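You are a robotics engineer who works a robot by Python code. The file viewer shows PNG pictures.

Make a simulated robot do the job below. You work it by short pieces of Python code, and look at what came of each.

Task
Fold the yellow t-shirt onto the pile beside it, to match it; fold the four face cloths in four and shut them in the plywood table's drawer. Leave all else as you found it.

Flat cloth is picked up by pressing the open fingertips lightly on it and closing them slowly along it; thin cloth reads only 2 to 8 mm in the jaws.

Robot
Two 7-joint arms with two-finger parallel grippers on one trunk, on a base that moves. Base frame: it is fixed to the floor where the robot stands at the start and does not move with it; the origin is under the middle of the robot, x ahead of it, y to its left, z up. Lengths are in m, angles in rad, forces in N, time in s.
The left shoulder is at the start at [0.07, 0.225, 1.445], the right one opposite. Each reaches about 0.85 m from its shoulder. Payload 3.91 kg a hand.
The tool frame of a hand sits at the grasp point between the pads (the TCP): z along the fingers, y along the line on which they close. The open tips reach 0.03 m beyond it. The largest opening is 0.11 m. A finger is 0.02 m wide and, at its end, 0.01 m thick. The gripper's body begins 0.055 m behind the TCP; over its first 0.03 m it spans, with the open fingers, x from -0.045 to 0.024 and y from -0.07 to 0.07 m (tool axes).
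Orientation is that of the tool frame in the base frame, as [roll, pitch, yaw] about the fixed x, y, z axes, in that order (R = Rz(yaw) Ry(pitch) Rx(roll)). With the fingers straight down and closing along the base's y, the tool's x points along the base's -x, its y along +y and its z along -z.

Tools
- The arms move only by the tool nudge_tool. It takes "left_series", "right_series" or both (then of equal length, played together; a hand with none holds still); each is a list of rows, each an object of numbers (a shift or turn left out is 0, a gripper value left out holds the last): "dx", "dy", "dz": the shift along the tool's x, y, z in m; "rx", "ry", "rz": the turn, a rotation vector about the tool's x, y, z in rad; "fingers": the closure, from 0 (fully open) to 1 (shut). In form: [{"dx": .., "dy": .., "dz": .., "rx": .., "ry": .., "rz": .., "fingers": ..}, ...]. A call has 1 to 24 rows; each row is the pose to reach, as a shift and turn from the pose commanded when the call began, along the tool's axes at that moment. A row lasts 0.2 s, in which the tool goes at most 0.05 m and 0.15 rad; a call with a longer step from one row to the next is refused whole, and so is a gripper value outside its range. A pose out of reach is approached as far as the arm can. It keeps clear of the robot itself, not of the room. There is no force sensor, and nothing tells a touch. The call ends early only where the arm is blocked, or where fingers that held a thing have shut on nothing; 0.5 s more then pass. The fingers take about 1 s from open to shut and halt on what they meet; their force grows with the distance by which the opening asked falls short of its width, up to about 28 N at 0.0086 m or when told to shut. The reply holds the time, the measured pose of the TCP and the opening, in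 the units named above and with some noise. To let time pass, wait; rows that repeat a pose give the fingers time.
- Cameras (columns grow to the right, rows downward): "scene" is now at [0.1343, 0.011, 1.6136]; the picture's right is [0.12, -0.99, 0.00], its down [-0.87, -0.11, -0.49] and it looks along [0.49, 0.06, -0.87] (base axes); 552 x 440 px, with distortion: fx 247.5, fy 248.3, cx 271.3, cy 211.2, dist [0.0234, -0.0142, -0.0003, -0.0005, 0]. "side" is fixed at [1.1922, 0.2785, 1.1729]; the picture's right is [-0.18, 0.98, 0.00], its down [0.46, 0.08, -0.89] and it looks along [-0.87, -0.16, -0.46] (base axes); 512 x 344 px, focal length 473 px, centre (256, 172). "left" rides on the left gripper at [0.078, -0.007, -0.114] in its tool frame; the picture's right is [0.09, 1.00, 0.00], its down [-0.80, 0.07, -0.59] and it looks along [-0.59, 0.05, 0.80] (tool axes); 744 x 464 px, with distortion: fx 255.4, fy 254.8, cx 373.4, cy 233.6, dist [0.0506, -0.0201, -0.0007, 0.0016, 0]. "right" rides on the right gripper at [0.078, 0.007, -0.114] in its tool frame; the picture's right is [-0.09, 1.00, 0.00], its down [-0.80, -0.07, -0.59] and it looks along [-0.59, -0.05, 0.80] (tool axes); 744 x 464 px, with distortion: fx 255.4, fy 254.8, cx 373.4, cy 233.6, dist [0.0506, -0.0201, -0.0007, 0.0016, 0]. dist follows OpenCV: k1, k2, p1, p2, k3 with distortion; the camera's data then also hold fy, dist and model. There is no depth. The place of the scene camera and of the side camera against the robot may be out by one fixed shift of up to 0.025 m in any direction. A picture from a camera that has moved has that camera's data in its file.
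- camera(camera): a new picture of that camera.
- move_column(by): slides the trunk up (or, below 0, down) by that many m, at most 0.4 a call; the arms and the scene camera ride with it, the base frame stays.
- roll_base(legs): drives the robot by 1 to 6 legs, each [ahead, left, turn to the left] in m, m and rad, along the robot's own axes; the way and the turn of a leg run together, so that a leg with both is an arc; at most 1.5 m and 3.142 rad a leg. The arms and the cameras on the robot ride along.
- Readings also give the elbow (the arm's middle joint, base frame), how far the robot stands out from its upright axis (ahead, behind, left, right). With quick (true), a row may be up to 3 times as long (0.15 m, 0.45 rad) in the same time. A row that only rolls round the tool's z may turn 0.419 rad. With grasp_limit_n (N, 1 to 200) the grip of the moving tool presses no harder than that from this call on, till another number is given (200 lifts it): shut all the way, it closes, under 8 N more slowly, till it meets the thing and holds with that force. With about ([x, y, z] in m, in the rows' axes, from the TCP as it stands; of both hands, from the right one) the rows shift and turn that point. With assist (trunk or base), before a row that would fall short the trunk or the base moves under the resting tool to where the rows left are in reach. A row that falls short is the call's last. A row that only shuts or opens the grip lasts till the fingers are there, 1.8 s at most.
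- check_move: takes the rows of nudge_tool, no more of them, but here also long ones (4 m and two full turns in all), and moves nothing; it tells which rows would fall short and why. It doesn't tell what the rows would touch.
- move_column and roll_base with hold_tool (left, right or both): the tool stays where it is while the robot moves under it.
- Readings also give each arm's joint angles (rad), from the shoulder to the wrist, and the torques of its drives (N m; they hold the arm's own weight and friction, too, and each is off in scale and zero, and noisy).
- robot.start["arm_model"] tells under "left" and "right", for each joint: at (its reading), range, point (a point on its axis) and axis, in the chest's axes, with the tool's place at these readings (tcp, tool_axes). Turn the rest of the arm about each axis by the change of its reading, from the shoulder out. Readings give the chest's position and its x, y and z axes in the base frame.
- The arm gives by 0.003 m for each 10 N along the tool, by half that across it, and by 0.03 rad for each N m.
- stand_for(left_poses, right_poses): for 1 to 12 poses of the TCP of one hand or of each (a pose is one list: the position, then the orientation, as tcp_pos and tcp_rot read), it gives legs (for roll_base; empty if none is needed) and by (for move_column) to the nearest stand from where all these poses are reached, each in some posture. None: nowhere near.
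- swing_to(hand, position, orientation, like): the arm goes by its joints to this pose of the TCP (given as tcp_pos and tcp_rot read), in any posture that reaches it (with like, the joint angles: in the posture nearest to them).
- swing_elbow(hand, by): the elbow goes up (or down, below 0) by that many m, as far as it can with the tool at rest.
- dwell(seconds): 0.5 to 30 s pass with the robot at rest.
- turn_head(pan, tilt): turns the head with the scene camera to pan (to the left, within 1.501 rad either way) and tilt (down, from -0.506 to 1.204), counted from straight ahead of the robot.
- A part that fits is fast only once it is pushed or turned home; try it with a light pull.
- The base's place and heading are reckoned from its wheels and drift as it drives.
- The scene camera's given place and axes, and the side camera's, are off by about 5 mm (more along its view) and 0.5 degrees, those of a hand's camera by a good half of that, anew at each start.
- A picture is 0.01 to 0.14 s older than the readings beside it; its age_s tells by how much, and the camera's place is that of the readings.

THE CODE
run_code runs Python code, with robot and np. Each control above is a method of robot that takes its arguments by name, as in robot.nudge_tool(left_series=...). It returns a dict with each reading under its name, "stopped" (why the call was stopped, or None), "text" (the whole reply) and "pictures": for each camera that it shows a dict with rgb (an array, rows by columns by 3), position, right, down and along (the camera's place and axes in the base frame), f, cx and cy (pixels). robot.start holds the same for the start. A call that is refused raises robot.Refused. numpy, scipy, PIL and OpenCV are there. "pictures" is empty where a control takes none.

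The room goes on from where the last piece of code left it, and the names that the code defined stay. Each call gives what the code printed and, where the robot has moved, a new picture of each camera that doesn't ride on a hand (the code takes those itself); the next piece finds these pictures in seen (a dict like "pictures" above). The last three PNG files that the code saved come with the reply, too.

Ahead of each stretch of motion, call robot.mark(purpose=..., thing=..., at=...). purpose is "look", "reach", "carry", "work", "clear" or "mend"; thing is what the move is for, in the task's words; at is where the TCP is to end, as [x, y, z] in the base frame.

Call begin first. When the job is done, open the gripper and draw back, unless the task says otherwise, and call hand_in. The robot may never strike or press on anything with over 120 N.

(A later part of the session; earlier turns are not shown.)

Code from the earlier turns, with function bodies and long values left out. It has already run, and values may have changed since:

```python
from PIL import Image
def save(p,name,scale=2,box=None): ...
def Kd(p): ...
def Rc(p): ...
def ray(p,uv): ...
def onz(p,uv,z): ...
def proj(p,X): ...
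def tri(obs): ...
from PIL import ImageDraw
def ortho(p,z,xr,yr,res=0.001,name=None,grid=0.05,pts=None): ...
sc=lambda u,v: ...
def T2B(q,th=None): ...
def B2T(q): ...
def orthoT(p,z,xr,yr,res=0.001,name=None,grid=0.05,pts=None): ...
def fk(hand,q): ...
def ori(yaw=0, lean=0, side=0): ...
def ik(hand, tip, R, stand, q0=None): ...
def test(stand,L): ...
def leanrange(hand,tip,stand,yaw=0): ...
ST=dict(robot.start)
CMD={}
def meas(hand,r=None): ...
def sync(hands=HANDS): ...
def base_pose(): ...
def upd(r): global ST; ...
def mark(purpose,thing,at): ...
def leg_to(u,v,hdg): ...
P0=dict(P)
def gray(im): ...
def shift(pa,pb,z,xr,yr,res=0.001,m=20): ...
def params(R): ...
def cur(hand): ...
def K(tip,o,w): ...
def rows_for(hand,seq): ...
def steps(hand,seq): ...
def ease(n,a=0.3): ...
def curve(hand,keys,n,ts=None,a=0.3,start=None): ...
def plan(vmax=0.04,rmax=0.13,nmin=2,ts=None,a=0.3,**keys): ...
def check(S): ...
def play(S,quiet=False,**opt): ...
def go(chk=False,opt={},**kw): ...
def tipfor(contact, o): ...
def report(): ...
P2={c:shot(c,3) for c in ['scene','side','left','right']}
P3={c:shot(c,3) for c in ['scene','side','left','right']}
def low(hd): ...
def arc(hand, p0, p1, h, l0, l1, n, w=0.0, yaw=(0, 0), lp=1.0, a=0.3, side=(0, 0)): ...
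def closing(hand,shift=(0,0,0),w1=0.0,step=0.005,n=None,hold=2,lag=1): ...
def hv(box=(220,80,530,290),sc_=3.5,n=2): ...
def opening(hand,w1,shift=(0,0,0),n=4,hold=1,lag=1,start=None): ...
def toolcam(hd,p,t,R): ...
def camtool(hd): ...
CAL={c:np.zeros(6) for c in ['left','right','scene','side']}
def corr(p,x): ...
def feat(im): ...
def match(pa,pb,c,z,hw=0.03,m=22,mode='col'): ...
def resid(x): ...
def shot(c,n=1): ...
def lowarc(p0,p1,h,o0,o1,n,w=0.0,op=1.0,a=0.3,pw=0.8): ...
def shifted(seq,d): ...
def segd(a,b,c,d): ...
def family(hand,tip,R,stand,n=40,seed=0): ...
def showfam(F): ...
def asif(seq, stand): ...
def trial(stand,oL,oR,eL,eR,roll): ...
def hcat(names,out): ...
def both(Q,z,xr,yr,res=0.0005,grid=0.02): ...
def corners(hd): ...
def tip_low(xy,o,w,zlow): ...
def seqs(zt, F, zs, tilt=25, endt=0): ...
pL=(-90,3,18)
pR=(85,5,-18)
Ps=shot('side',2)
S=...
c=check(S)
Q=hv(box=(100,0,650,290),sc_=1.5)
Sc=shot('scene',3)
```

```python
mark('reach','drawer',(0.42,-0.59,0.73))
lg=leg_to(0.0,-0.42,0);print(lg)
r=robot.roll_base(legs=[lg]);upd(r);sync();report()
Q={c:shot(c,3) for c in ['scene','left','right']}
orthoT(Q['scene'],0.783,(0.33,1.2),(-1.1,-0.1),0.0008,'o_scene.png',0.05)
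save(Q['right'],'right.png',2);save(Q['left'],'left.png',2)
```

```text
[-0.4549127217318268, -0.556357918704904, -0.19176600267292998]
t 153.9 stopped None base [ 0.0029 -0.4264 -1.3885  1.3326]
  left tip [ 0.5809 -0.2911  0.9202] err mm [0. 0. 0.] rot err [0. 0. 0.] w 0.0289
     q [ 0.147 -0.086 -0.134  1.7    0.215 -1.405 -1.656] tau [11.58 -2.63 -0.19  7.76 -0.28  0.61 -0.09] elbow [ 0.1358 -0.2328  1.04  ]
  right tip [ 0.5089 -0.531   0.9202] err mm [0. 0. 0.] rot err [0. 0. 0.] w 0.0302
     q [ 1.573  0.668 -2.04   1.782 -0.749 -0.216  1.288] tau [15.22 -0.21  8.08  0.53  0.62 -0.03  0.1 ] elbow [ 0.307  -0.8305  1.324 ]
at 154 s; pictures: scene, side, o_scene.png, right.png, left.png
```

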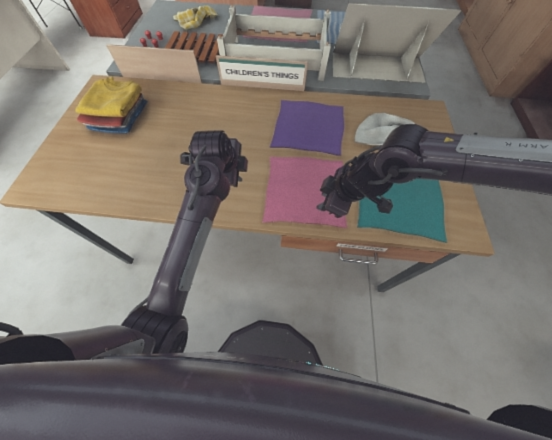

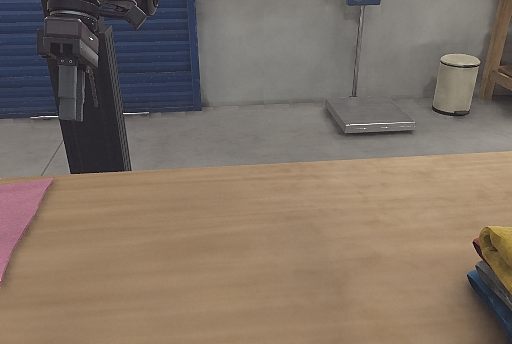

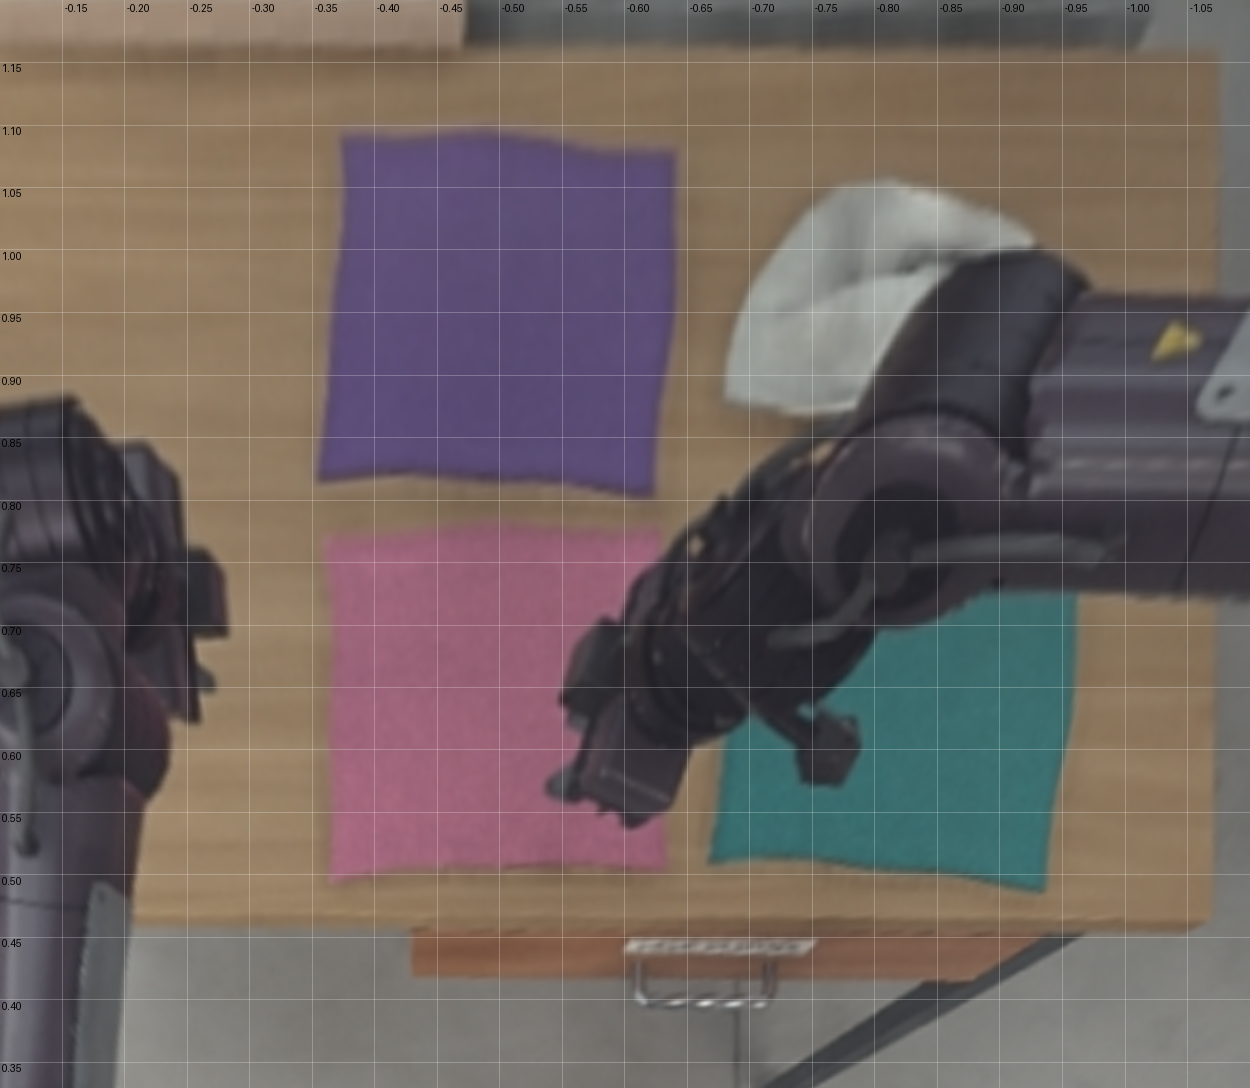

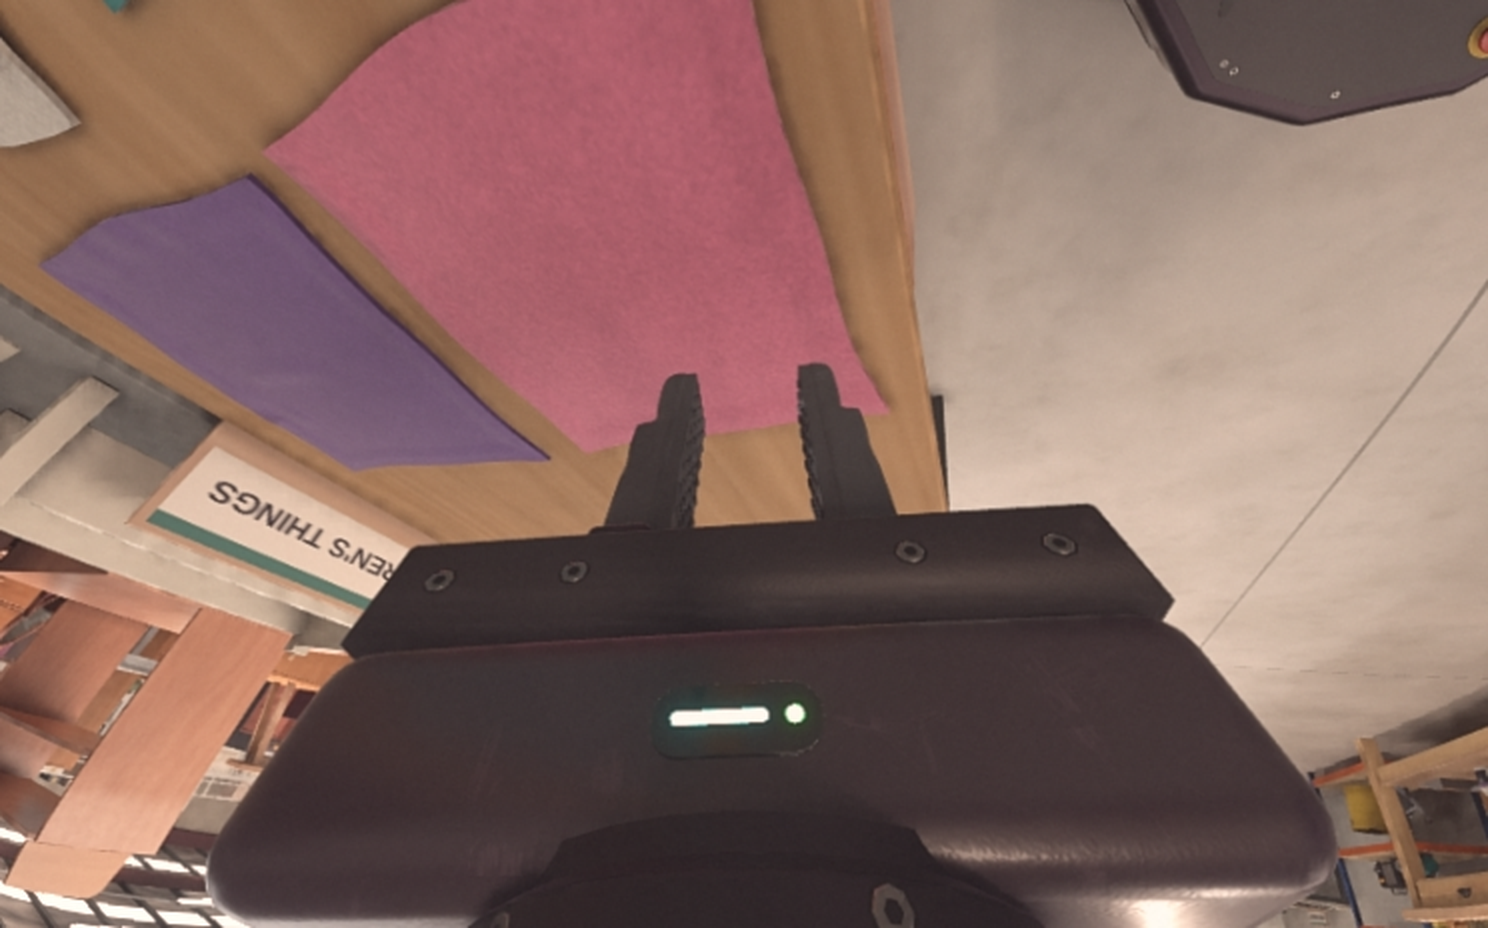

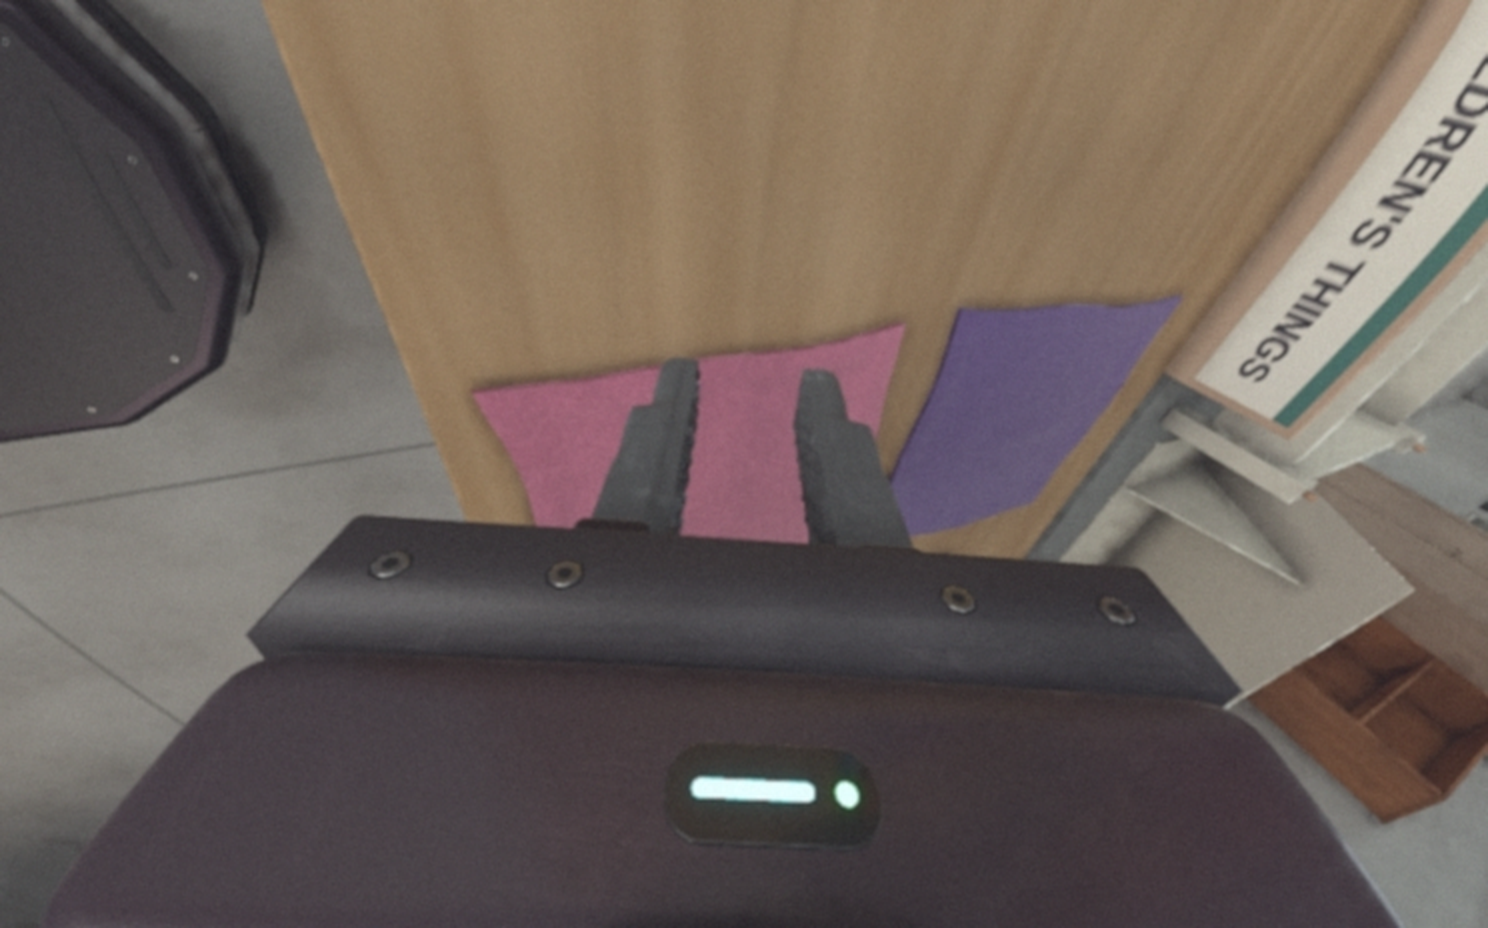

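```python
Sn=Q['scene'];S3=corr(P3['scene'],CAL['scene']);S2=corr(P2['scene'],CAL['scene']);S0=corr(P0['scene'],CAL['scene']);R0c=corr(P0['right'],CAL['right'])
def crop(p,c,hw,hh,s,name):
    box=(c[0]-hw,c[1]-hh,c[0]+hw,c[1]+hh);im=Image.fromarray(p['rgb']).crop(box).resize((2*hw*s,2*hh*s),Image.BICUBIC);D=ImageDraw.Draw(im,'RGBA')
    for x in range((box[0]//10+1)*10,box[2],10): D.line([((x-box[0]+.5)*s,0),((x-box[0]+.5)*s,8)],fill='yellow');D.text(((x-box[0]+.5)*s+2,8),str(x),fill='yellow')
    for y in range((box[1]//10+1)*10,box[3],10): D.line([(0,(y-box[1]+.5)*s),(8,(y-box[1]+.5)*s)],fill='yellow');D.text((10,(y-box[1]+.5)*s),str(y),fill='yellow')
    im.save(name)
crop(Sn,(360,253),35,22,11,'/tmp/a.bmp');crop(S3,(490,372),35,22,11,'/tmp/b.bmp');hcat(['/tmp/a.bmp','/tmp/b.bmp'],'a.png')
crop(S0,(420,235),35,22,11,'/tmp/a.bmp');crop(R0c,(125,236),48,32,8,'/tmp/b.bmp');hcat(['/tmp/a.bmp','/tmp/b.bmp'],'b.png')
save(Sn,'c.png',6,(260,215,500,290))
```

```text
at 154 s; pictures: a.png, b.png, c.png
```

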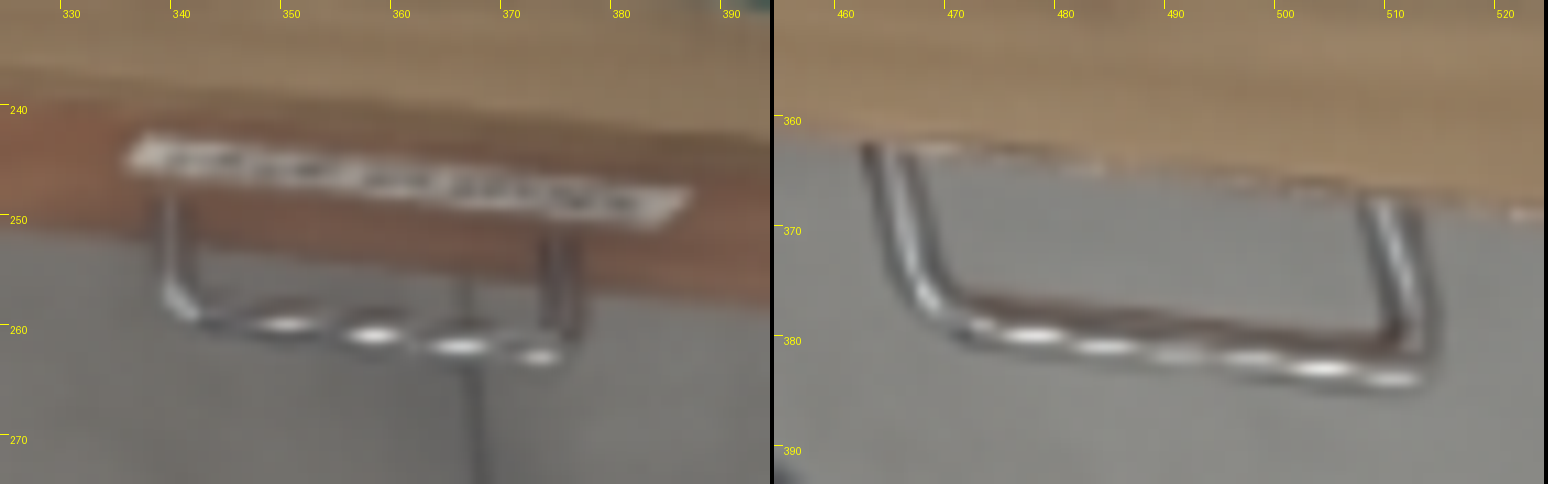

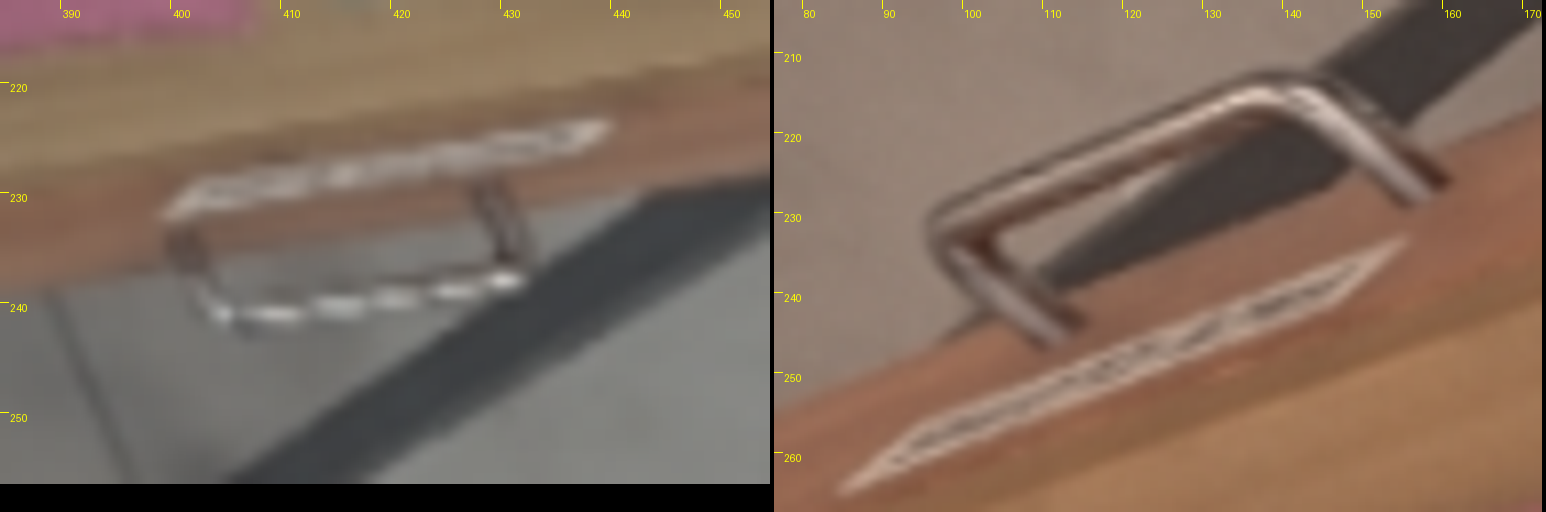

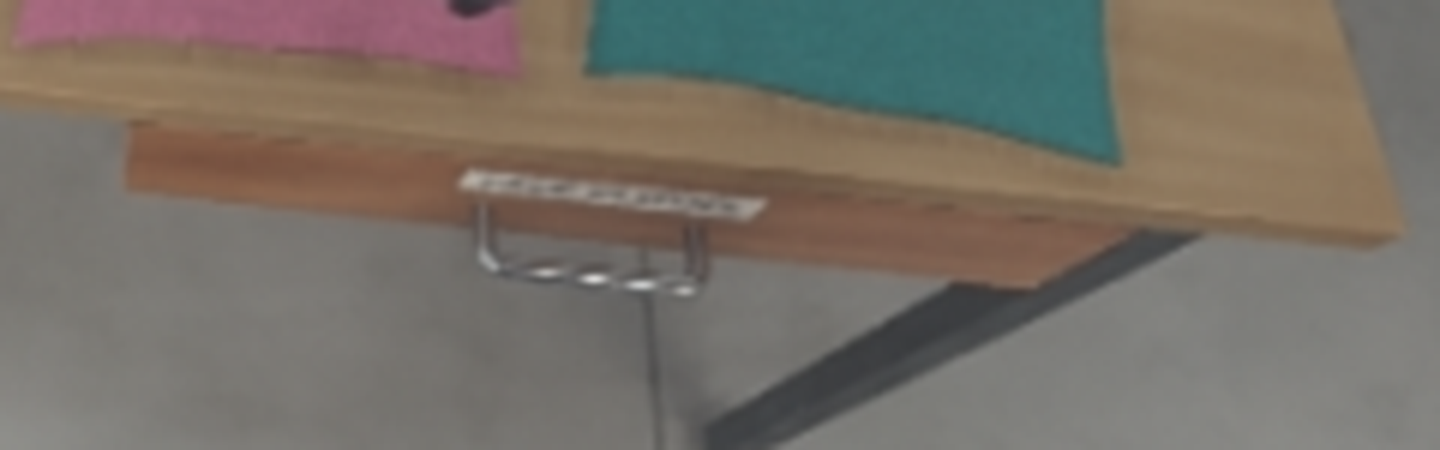

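```python
for nm,obs in [('left corner',[(S0,(403.7,241.3)),(R0c,(140.5,213.5)),(S3,(467.5,377.8))]),('right corner',[(S0,(432,237.3)),(R0c,(96,232)),(S3,(513.3,382.8))]),
               ('left foot',[(S0,(401,233)),(R0c,(158.5,227.5))]),('right foot',[(S0,(428,229.3)),(R0c,(112.5,245))])]:
    X,e=tri(obs);print(nm,B2T(X),e)
def onu(p,uv,u):
    v=B2T(ray(p,uv)[0]);o=B2T(p['position']);return o+v*(u-o[0])/v[0]
for z in (0.68,0.69,0.70): print(z,B2T(onz(Sn,np.array([(340,258.5),(376,262.3),(340,247.5),(375.5,251)]),z)).round(4).tolist())
print('table edge',B2T(onz(Sn,np.array([(262,228.5),(488,253.3)]),0.78)))
for uv in [(281.5,235.3),(280.7,246.2),(433,263),(450,253.5)]: print(onu(Sn,uv,0.47))
```

```text
left corner [ 0.4276 -0.6242  0.6832] [array([-0.2, -0.2]), array([ 1.1, -0. ]), array([1. , 0.9])]
right corner [ 0.4292 -0.7494  0.6763] [array([-0.2, -0.4]), array([ 0.8, -0.5]), array([0.9, 0.9])]
left foot [ 0.4666 -0.6368  0.6707] [array([-0. ,  0.1]), array([0.1, 0.1])]
right foot [ 0.4634 -0.7484  0.6786] [array([-0. , -0.2]), array([-0.2, -0.3])]
0.68 [[0.4363, -0.6358, 0.68], [0.436, -0.7561, 0.68], [0.4761, -0.637, 0.68], [0.4763, -0.7584, 0.68]]
0.69 [[0.4327, -0.6332, 0.69], [0.4324, -0.7521, 0.69], [0.472, -0.6344, 0.69], [0.4723, -0.7544, 0.69]]
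0.7 [[0.4291, -0.6307, 0.7], [0.4289, -0.7481, 0.7], [0.468, -0.6319, 0.7], [0.4682, -0.7503, 0.7]]
table edge [[ 0.4735 -0.3663  0.78  ]
 [ 0.4646 -1.0533  0.78  ]]
[ 0.47   -0.4302  0.7495]
[ 0.47   -0.4312  0.6511]
[ 0.47   -0.9728  0.638 ]
[ 0.47   -0.9699  0.7374]
at 154 s; pictures: none, as the robot has not moved
```

```python
oH=(90,0,-45);zH=ori(*oH)[:,2]
bar=np.array([0.436,-0.696,0.68]);gH=bar+0.014*zH
A=plan(right=[K((0.42,-0.63,0.85),(88,8,-28),0.036),K(gH-0.055*zH,oH,0.036)],nmin=10)
print(len(A['right']))
c=check(dict(right=A['right']+[K(gH,oH,0.036)]+[K(gH-[d,0,0],oH,0.036) for d in np.arange(0.04,0.26,0.04)]))
if 'every row' in c['text']:
    mark('reach','drawer',bar-0.016*zH)
    play(A)
    Q={'right':shot('right',3)};save(Q['right'],'right.png',3,(130,0,620,300))
    Sc=shot('scene',2)
```

```text
10
check: every row is in reach
t 156.9 stopped None base [ 0.0028 -0.4263 -1.3885  1.3325]
  left tip [ 0.581  -0.2913  0.9204] err mm [ 0.  -0.2  0.2] rot err [0. 0. 0.] w 0.0289
     q [ 0.148 -0.086 -0.133  1.696  0.215 -1.405 -1.658] tau [11.08 -2.69 -0.5   7.72 -0.3   0.55 -0.1 ] elbow [ 0.1368 -0.2331  1.04  ]
  right tip [ 0.408  -0.696   0.7091] err mm [1.  0.  0.2] rot err [-0.002  0.002 -0.   ] w 0.0342
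     q [ 0.688  0.841 -2.122  1.491  0.642 -0.648 -0.042] tau [8.66 5.08 3.23 3.09 1.1  0.01 0.14] elbow [ 0.1865 -0.868   1.162 ]
at 157 s; pictures: scene, side, right.png
```

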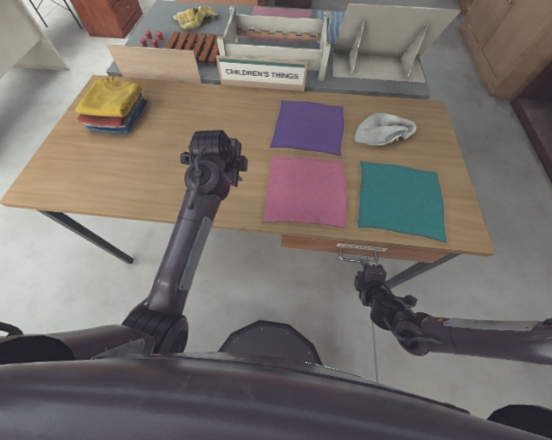

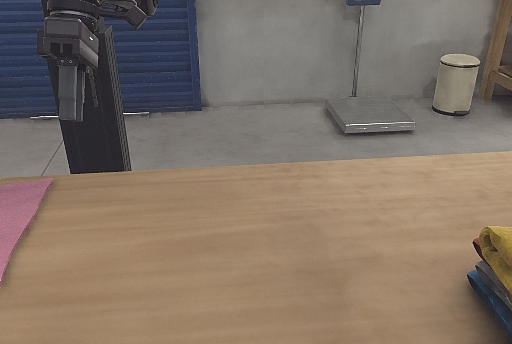

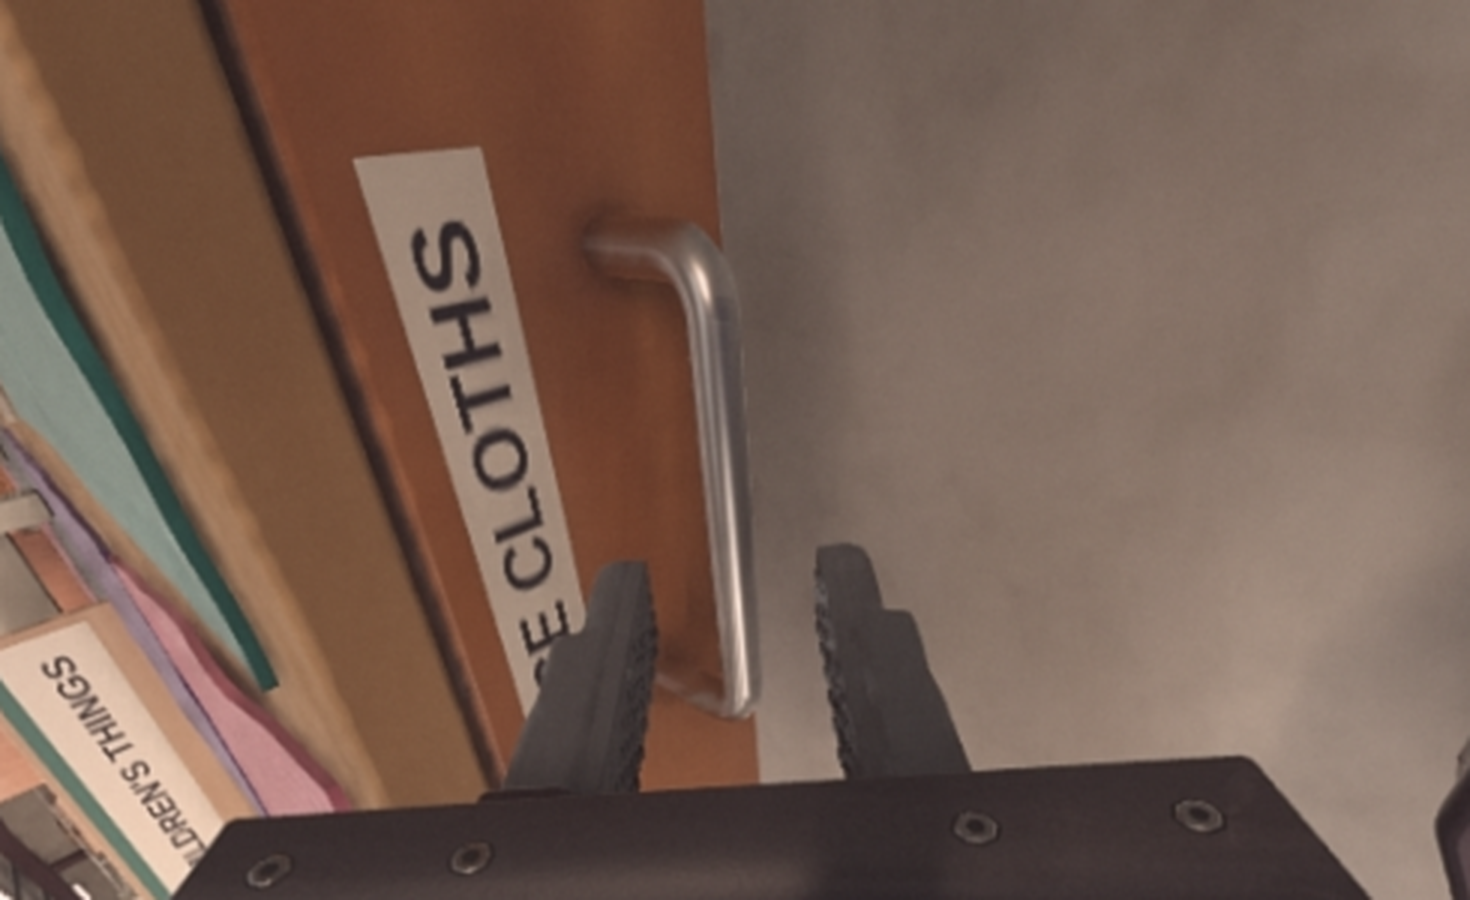

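```python
cv=lambda x,y:(x/3+130-0.33,y/3-0.33)
for nm,obs in [('right corner',[(Q['right'],cv(708,243)),(Sn,(376,262.3))]),('left corner',[(Q['right'],cv(741,712)),(Sn,(340,258.5))]),('right foot',[(Q['right'],cv(595,243)),(Sn,(375.5,251))])]:
    X,e=tri(obs);print(nm,B2T(X),e)
for uv in [cv(712,330),cv(730,520),cv(740,680)]: print(B2T(onz(Q['right'],uv,0.68)))
print('top of front',onu(Q['right'],cv(300,200),0.476),'bottom',onu(Q['right'],cv(720,200),0.476))
```

```text
right corner [ 0.4353 -0.7553  0.682 ] [array([0.1, 0. ]), array([-0., -0.])]
left corner [ 0.4352 -0.635   0.6841] [array([0.4, 0.2]), array([ 0. , -0.1])]
right foot [ 0.4742 -0.7558  0.683 ] [array([-1.7, -1.8]), array([-0.4,  0.2])]
[ 0.4385 -0.7386  0.68  ]
[ 0.4378 -0.6941  0.68  ]
[ 0.4394 -0.6428  0.68  ]
top of front [ 0.476  -0.7689  0.7441] bottom [ 0.476  -0.7584  0.6381]
at 157 s; pictures: none, as the robot has not moved
```

```python
bar=np.array([0.4353,-0.695,0.683]);gH=bar+0.014*zH
S=plan(right=[K(gH,oH,0.034)],nmin=5,a=0.45)
k=S['right'][-1].copy();k[6]=0;S['right']+=[k]
mark('reach','drawer',bar-0.016*zH)
play(S)
assert 0.006<ST['right_gripper_width']<0.02
mark('work','drawer',bar-0.016*zH-[0.14,0,0])
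play(plan(vmax=0.02,right=[K(gH-[0.14,0,0],oH,0)],a=0.5,nmin=11))
Q={'right':shot('right',2)};save(Q['right'],'right.png',2)
Sc=shot('scene',2);save(Sc,'a.png',5,(240,200,520,340))
```

```text
t 159.2 stopped None base [ 0.0029 -0.4264 -1.3885  1.3324]
  left tip [ 0.581  -0.2912  0.9203] err mm [ 0.1 -0.1  0.1] rot err [0. 0. 0.] w 0.0289
     q [ 0.148 -0.086 -0.133  1.696  0.215 -1.405 -1.656] tau [11.03 -2.67 -0.55  7.93 -0.27  0.56 -0.07] elbow [ 0.1368 -0.2331  1.04  ]
  right tip [ 0.446  -0.695   0.6727] err mm [ 0.8 -0.  -0.4] rot err [-0.     0.004  0.001] w 0.0117
     q [ 0.653  0.717 -2.049  1.255  0.524 -0.565  0.068] tau [ 9.79  5.04  3.64  2.04  1.45 -0.08  0.18] elbow [ 0.1969 -0.8398  1.138 ]
t 161.9 stopped None base [ 0.0029 -0.4264 -1.3885  1.3326]
  left tip [ 0.5818 -0.2914  0.9197] err mm [ 0.9 -0.3 -0.5] rot err [ 0.     0.002 -0.   ] w 0.0289
     q [ 0.145 -0.086 -0.134  1.702  0.216 -1.405 -1.656] tau [11.59 -2.73 -0.42  7.52 -0.25  0.58 -0.08] elbow [ 0.1358 -0.2328  1.04  ]
  right tip [ 0.3183 -0.694   0.6729] err mm [13.1  1.  -0.2] rot err [-0.    -0.012 -0.   ] w 0.0117
     q [ 0.449  0.771 -2.147  1.381  0.93  -0.62  -0.152] tau [-5.35  8.7  -5.23  5.85 -0.19 -0.43  0.19] elbow [ 0.1486 -0.8516  1.124 ]
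at 162 s; pictures: scene, side, right.png, a.png
```

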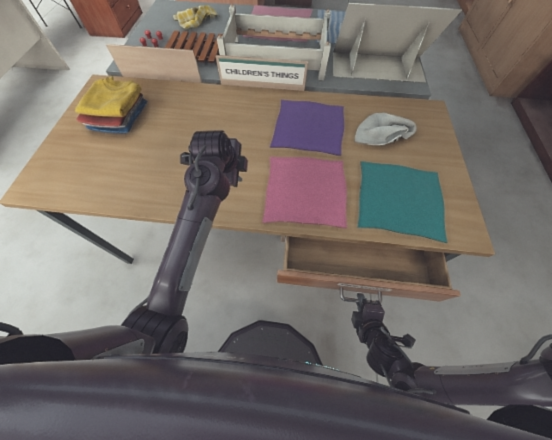

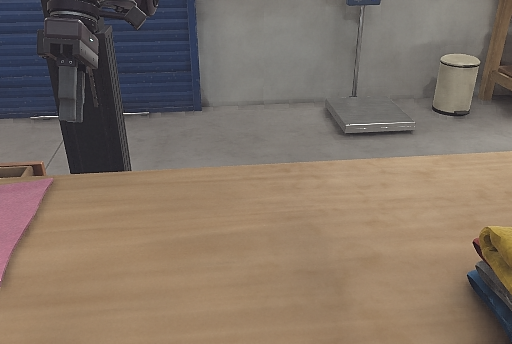

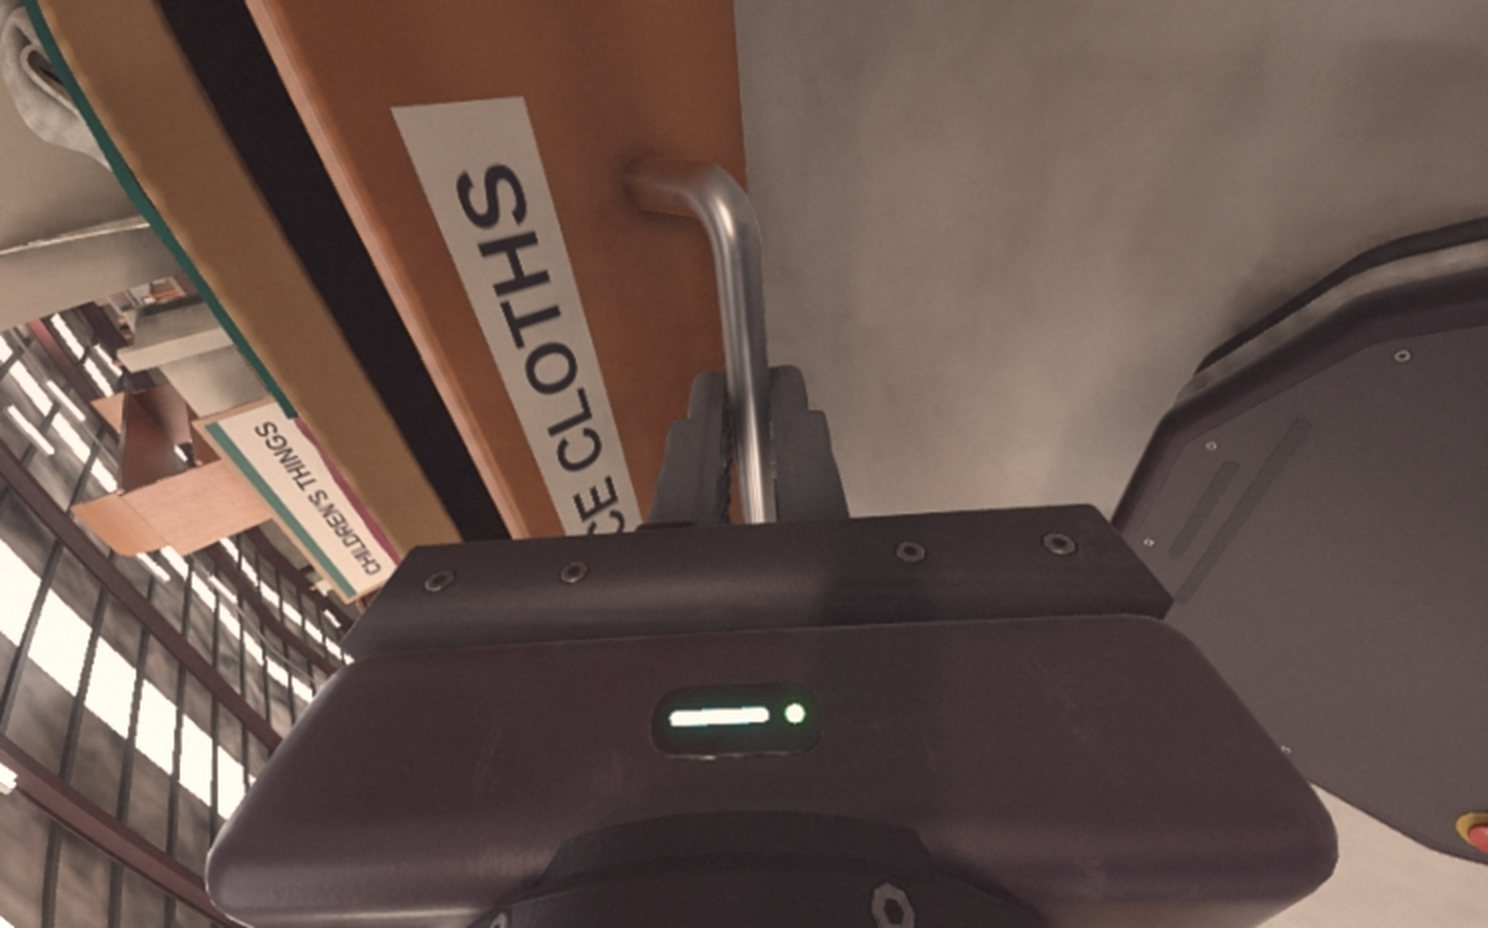

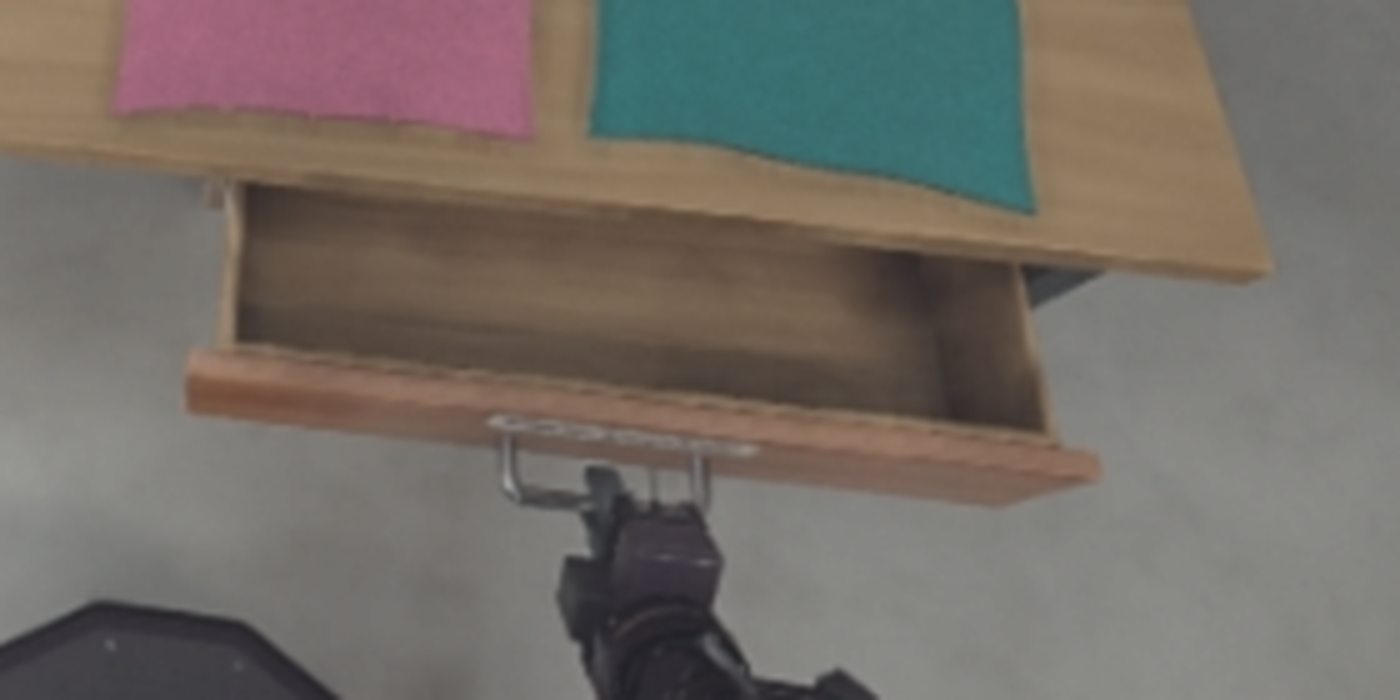

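```python
mark('work','drawer',bar-0.016*zH-[0.24,0,0])
play(plan(vmax=0.01,right=[K(gH-[0.16,0,0],oH,0)],a=0.2,nmin=3))
e=meas('right')[0][0]-CMD['right'][0][0]
if e<0.018:
    play(plan(vmax=0.015,right=[K(gH-[0.245,0,0],oH,0)],a=0.4,nmin=8))
Sc=shot('scene',2);save(Sc,'a.png',5,(240,200,520,360))
```

```text
t 163.0 stopped None base [ 0.0029 -0.4264 -1.3885  1.3327]
  left tip [ 0.5816 -0.2909  0.9197] err mm [ 0.7  0.2 -0.5] rot err [ 0.     0.002 -0.   ] w 0.0289
     q [ 0.145 -0.086 -0.134  1.7    0.216 -1.405 -1.656] tau [11.52 -2.97 -0.69  7.58 -0.26  0.57 -0.08] elbow [ 0.1358 -0.2328  1.04  ]
  right tip [ 0.2975 -0.6938  0.6729] err mm [12.3  1.2 -0.2] rot err [-0.    -0.012 -0.   ] w 0.0117
     q [ 0.374  0.782 -2.1    1.388  0.977 -0.593 -0.209] tau [-5.7   9.29 -5.29  5.17 -0.2  -0.7   0.2 ] elbow [ 0.1322 -0.8541  1.12  ]
t 164.9 stopped None base [ 0.0029 -0.4264 -1.3885  1.3326]
  left tip [ 0.5816 -0.2909  0.9198] err mm [ 0.6  0.2 -0.4] rot err [ 0.     0.002 -0.   ] w 0.0289
     q [ 0.147 -0.086 -0.134  1.698  0.216 -1.405 -1.656] tau [11.75 -3.14 -0.51  7.62 -0.26  0.6  -0.08] elbow [ 0.1368 -0.2331  1.04  ]
  right tip [ 0.2125 -0.693   0.673 ] err mm [12.3  2.  -0.1] rot err [-0.    -0.014 -0.   ] w 0.0118
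     q [ 0.178  0.761 -2.096  1.354  1.189 -0.548 -0.316] tau [-9.45  9.71 -6.67  4.73 -0.61 -0.99  0.24] elbow [ 0.0903 -0.848   1.105 ]
at 165 s; pictures: scene, side, a.png
```

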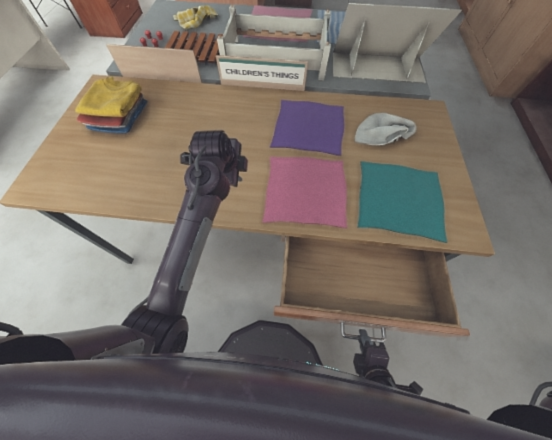

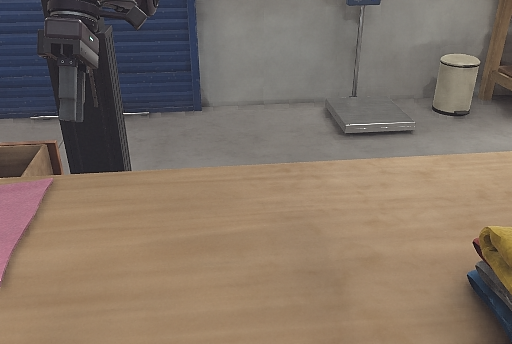

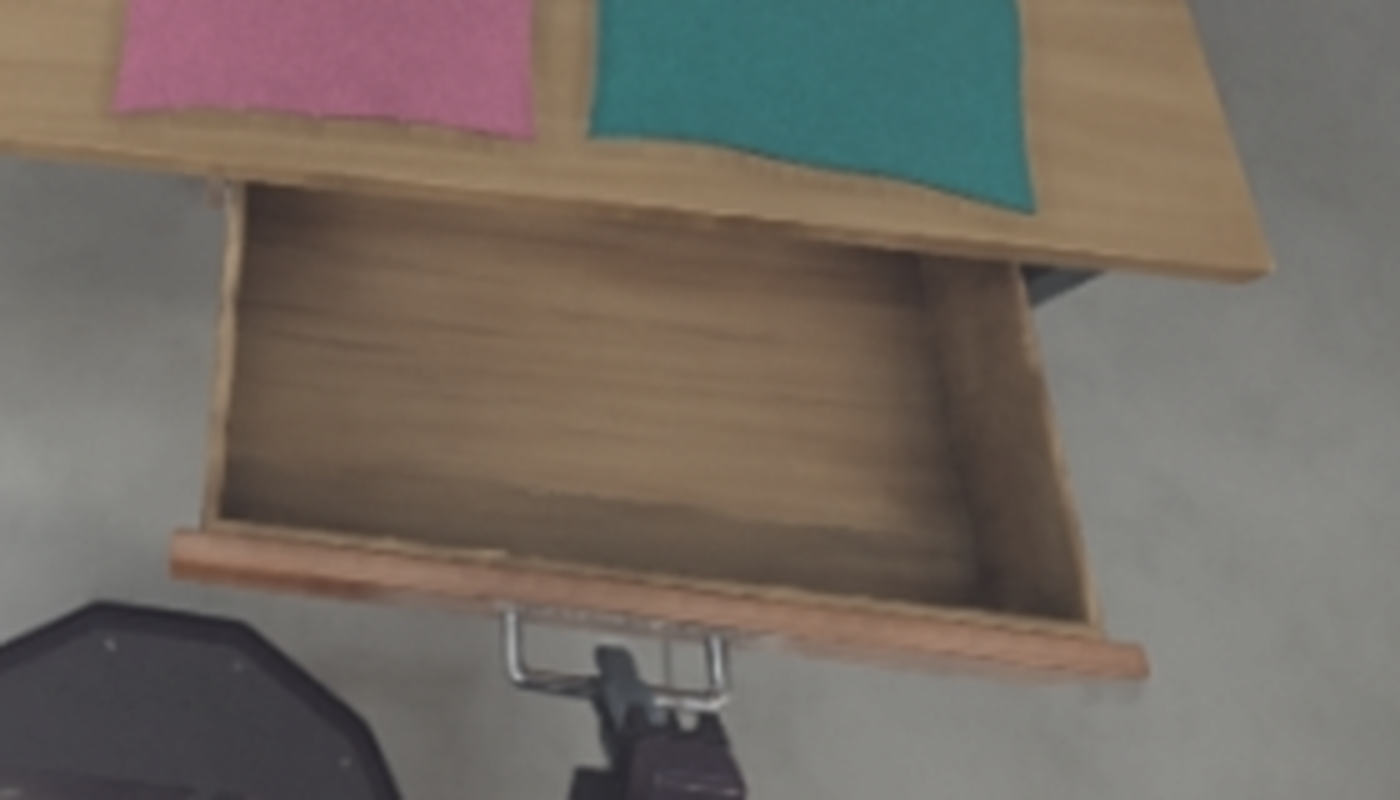

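```python
t_,_=meas('right')
S=dict(right=[K(t_+[-0.003,0,0],oH,0),K(t_+[-0.001,0,0],oH,0.034),K(t_+[-0.001,0,0],oH,0.034),K(t_+[-0.001,0,0],oH,0.034)])
S['right']+=curve('right',[K(t_-0.04*zH,oH,0.034),K((0.22,-0.68,0.80),(90,0,-36),0.034),K((0.40,-0.63,0.86),(90,3,-18),0.034),K((0.60,-0.57,0.845),(90,3,-4),0.034)],20,start=S['right'][-1],a=0.25)
S['left']=curve('left',[K((0.60,-0.36,0.85),(-90,3,6),0.034)],24)
print(steps('right',S['right']));c=check(S)
sd=shot('side');
for px,vb in [((597/3,300/3),-0.091)]:
    v=B2T(ray(sd,px)[0]);o=B2T(sd['position']);print('rails at',o+v*(vb-o[1])/v[1],'base u 0.371')
```

```text
(np.float64(0.03882117956193798), np.float64(0.05652138720372394))
check: every row is in reach
rails at [ 0.6662 -0.091   0.975 ] base u 0.371
at 165 s; pictures: scene, side
```

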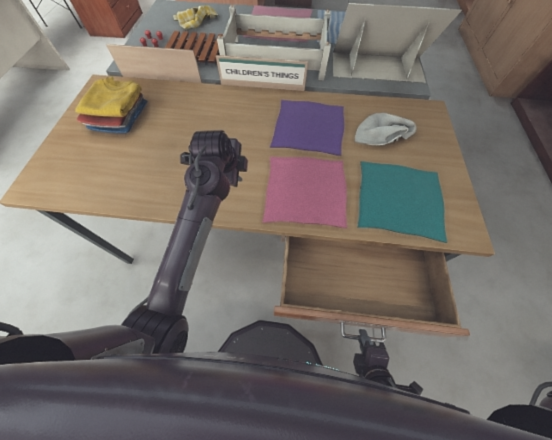

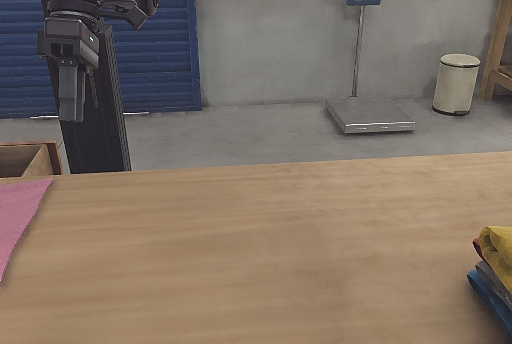

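```python
mark('clear','drawer',(0.60,-0.57,0.875))
play(S)
mark('reach','pink face cloth',(0.74,-0.605,0.875))
r=robot.roll_base(legs=[leg_to(0.145,-0.46,0)]);upd(r);sync();report()
Q=hv(box=(150,0,600,290),sc_=1.8)
both(Q,0.784,(0.66,0.86),(-0.70,-0.30),0.0005)
Sc=shot('scene',3);orthoT(Sc,0.784,(0.42,0.86),(-0.72,-0.28),0.0005,'o_scene.png',0.02);
```

```text
t 171.0 stopped None base [ 0.0029 -0.4264 -1.3885  1.3324]
  left tip [ 0.6    -0.3598  0.8499] err mm [ 0.   0.2 -0.1] rot err [-0.002  0.002 -0.003] w 0.0329
     q [ 0.473 -0.164 -0.223  1.112  0.243 -1.487 -1.52 ] tau [14.73 -4.26 -0.3   7.9  -0.17  0.24 -0.09] elbow [ 0.2247 -0.26    1.079 ]
  right tip [ 0.6004 -0.5692  0.8449] err mm [ 0.4  0.8 -0.1] rot err [ 0.002 -0.002 -0.001] w 0.0337
     q [ 1.115  0.265 -1.314  0.773 -1.23  -0.367  0.346] tau [19.19  0.26  5.79  3.09  0.08  0.01  0.07] elbow [ 0.3293 -0.7192  1.207 ]
t 174.0 stopped None base [ 0.1392 -0.4557 -0.0707  1.3324]
  left tip [ 0.7397 -0.3812  0.8499] err mm [0. 0. 0.] rot err [0. 0. 0.] w 0.0329
     q [ 0.469 -0.145 -0.215  1.122  0.073 -1.492 -1.368] tau [14.89 -4.17 -0.43  8.12 -0.09  0.17 -0.04] elbow [ 0.3622 -0.2817  1.077 ]
  right tip [ 0.7442 -0.5901  0.8449] err mm [0. 0. 0.] rot err [0. 0. 0.] w 0.0337
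     q [ 1.115  0.267 -1.314  0.775 -1.23  -0.367  0.346] tau [19.37  0.81  5.25  2.84 -0.09 -0.06  0.16] elbow [ 0.4758 -0.7457  1.208 ]
at 174 s; pictures: scene, side, hands.png, ab.png, o_scene.png
```

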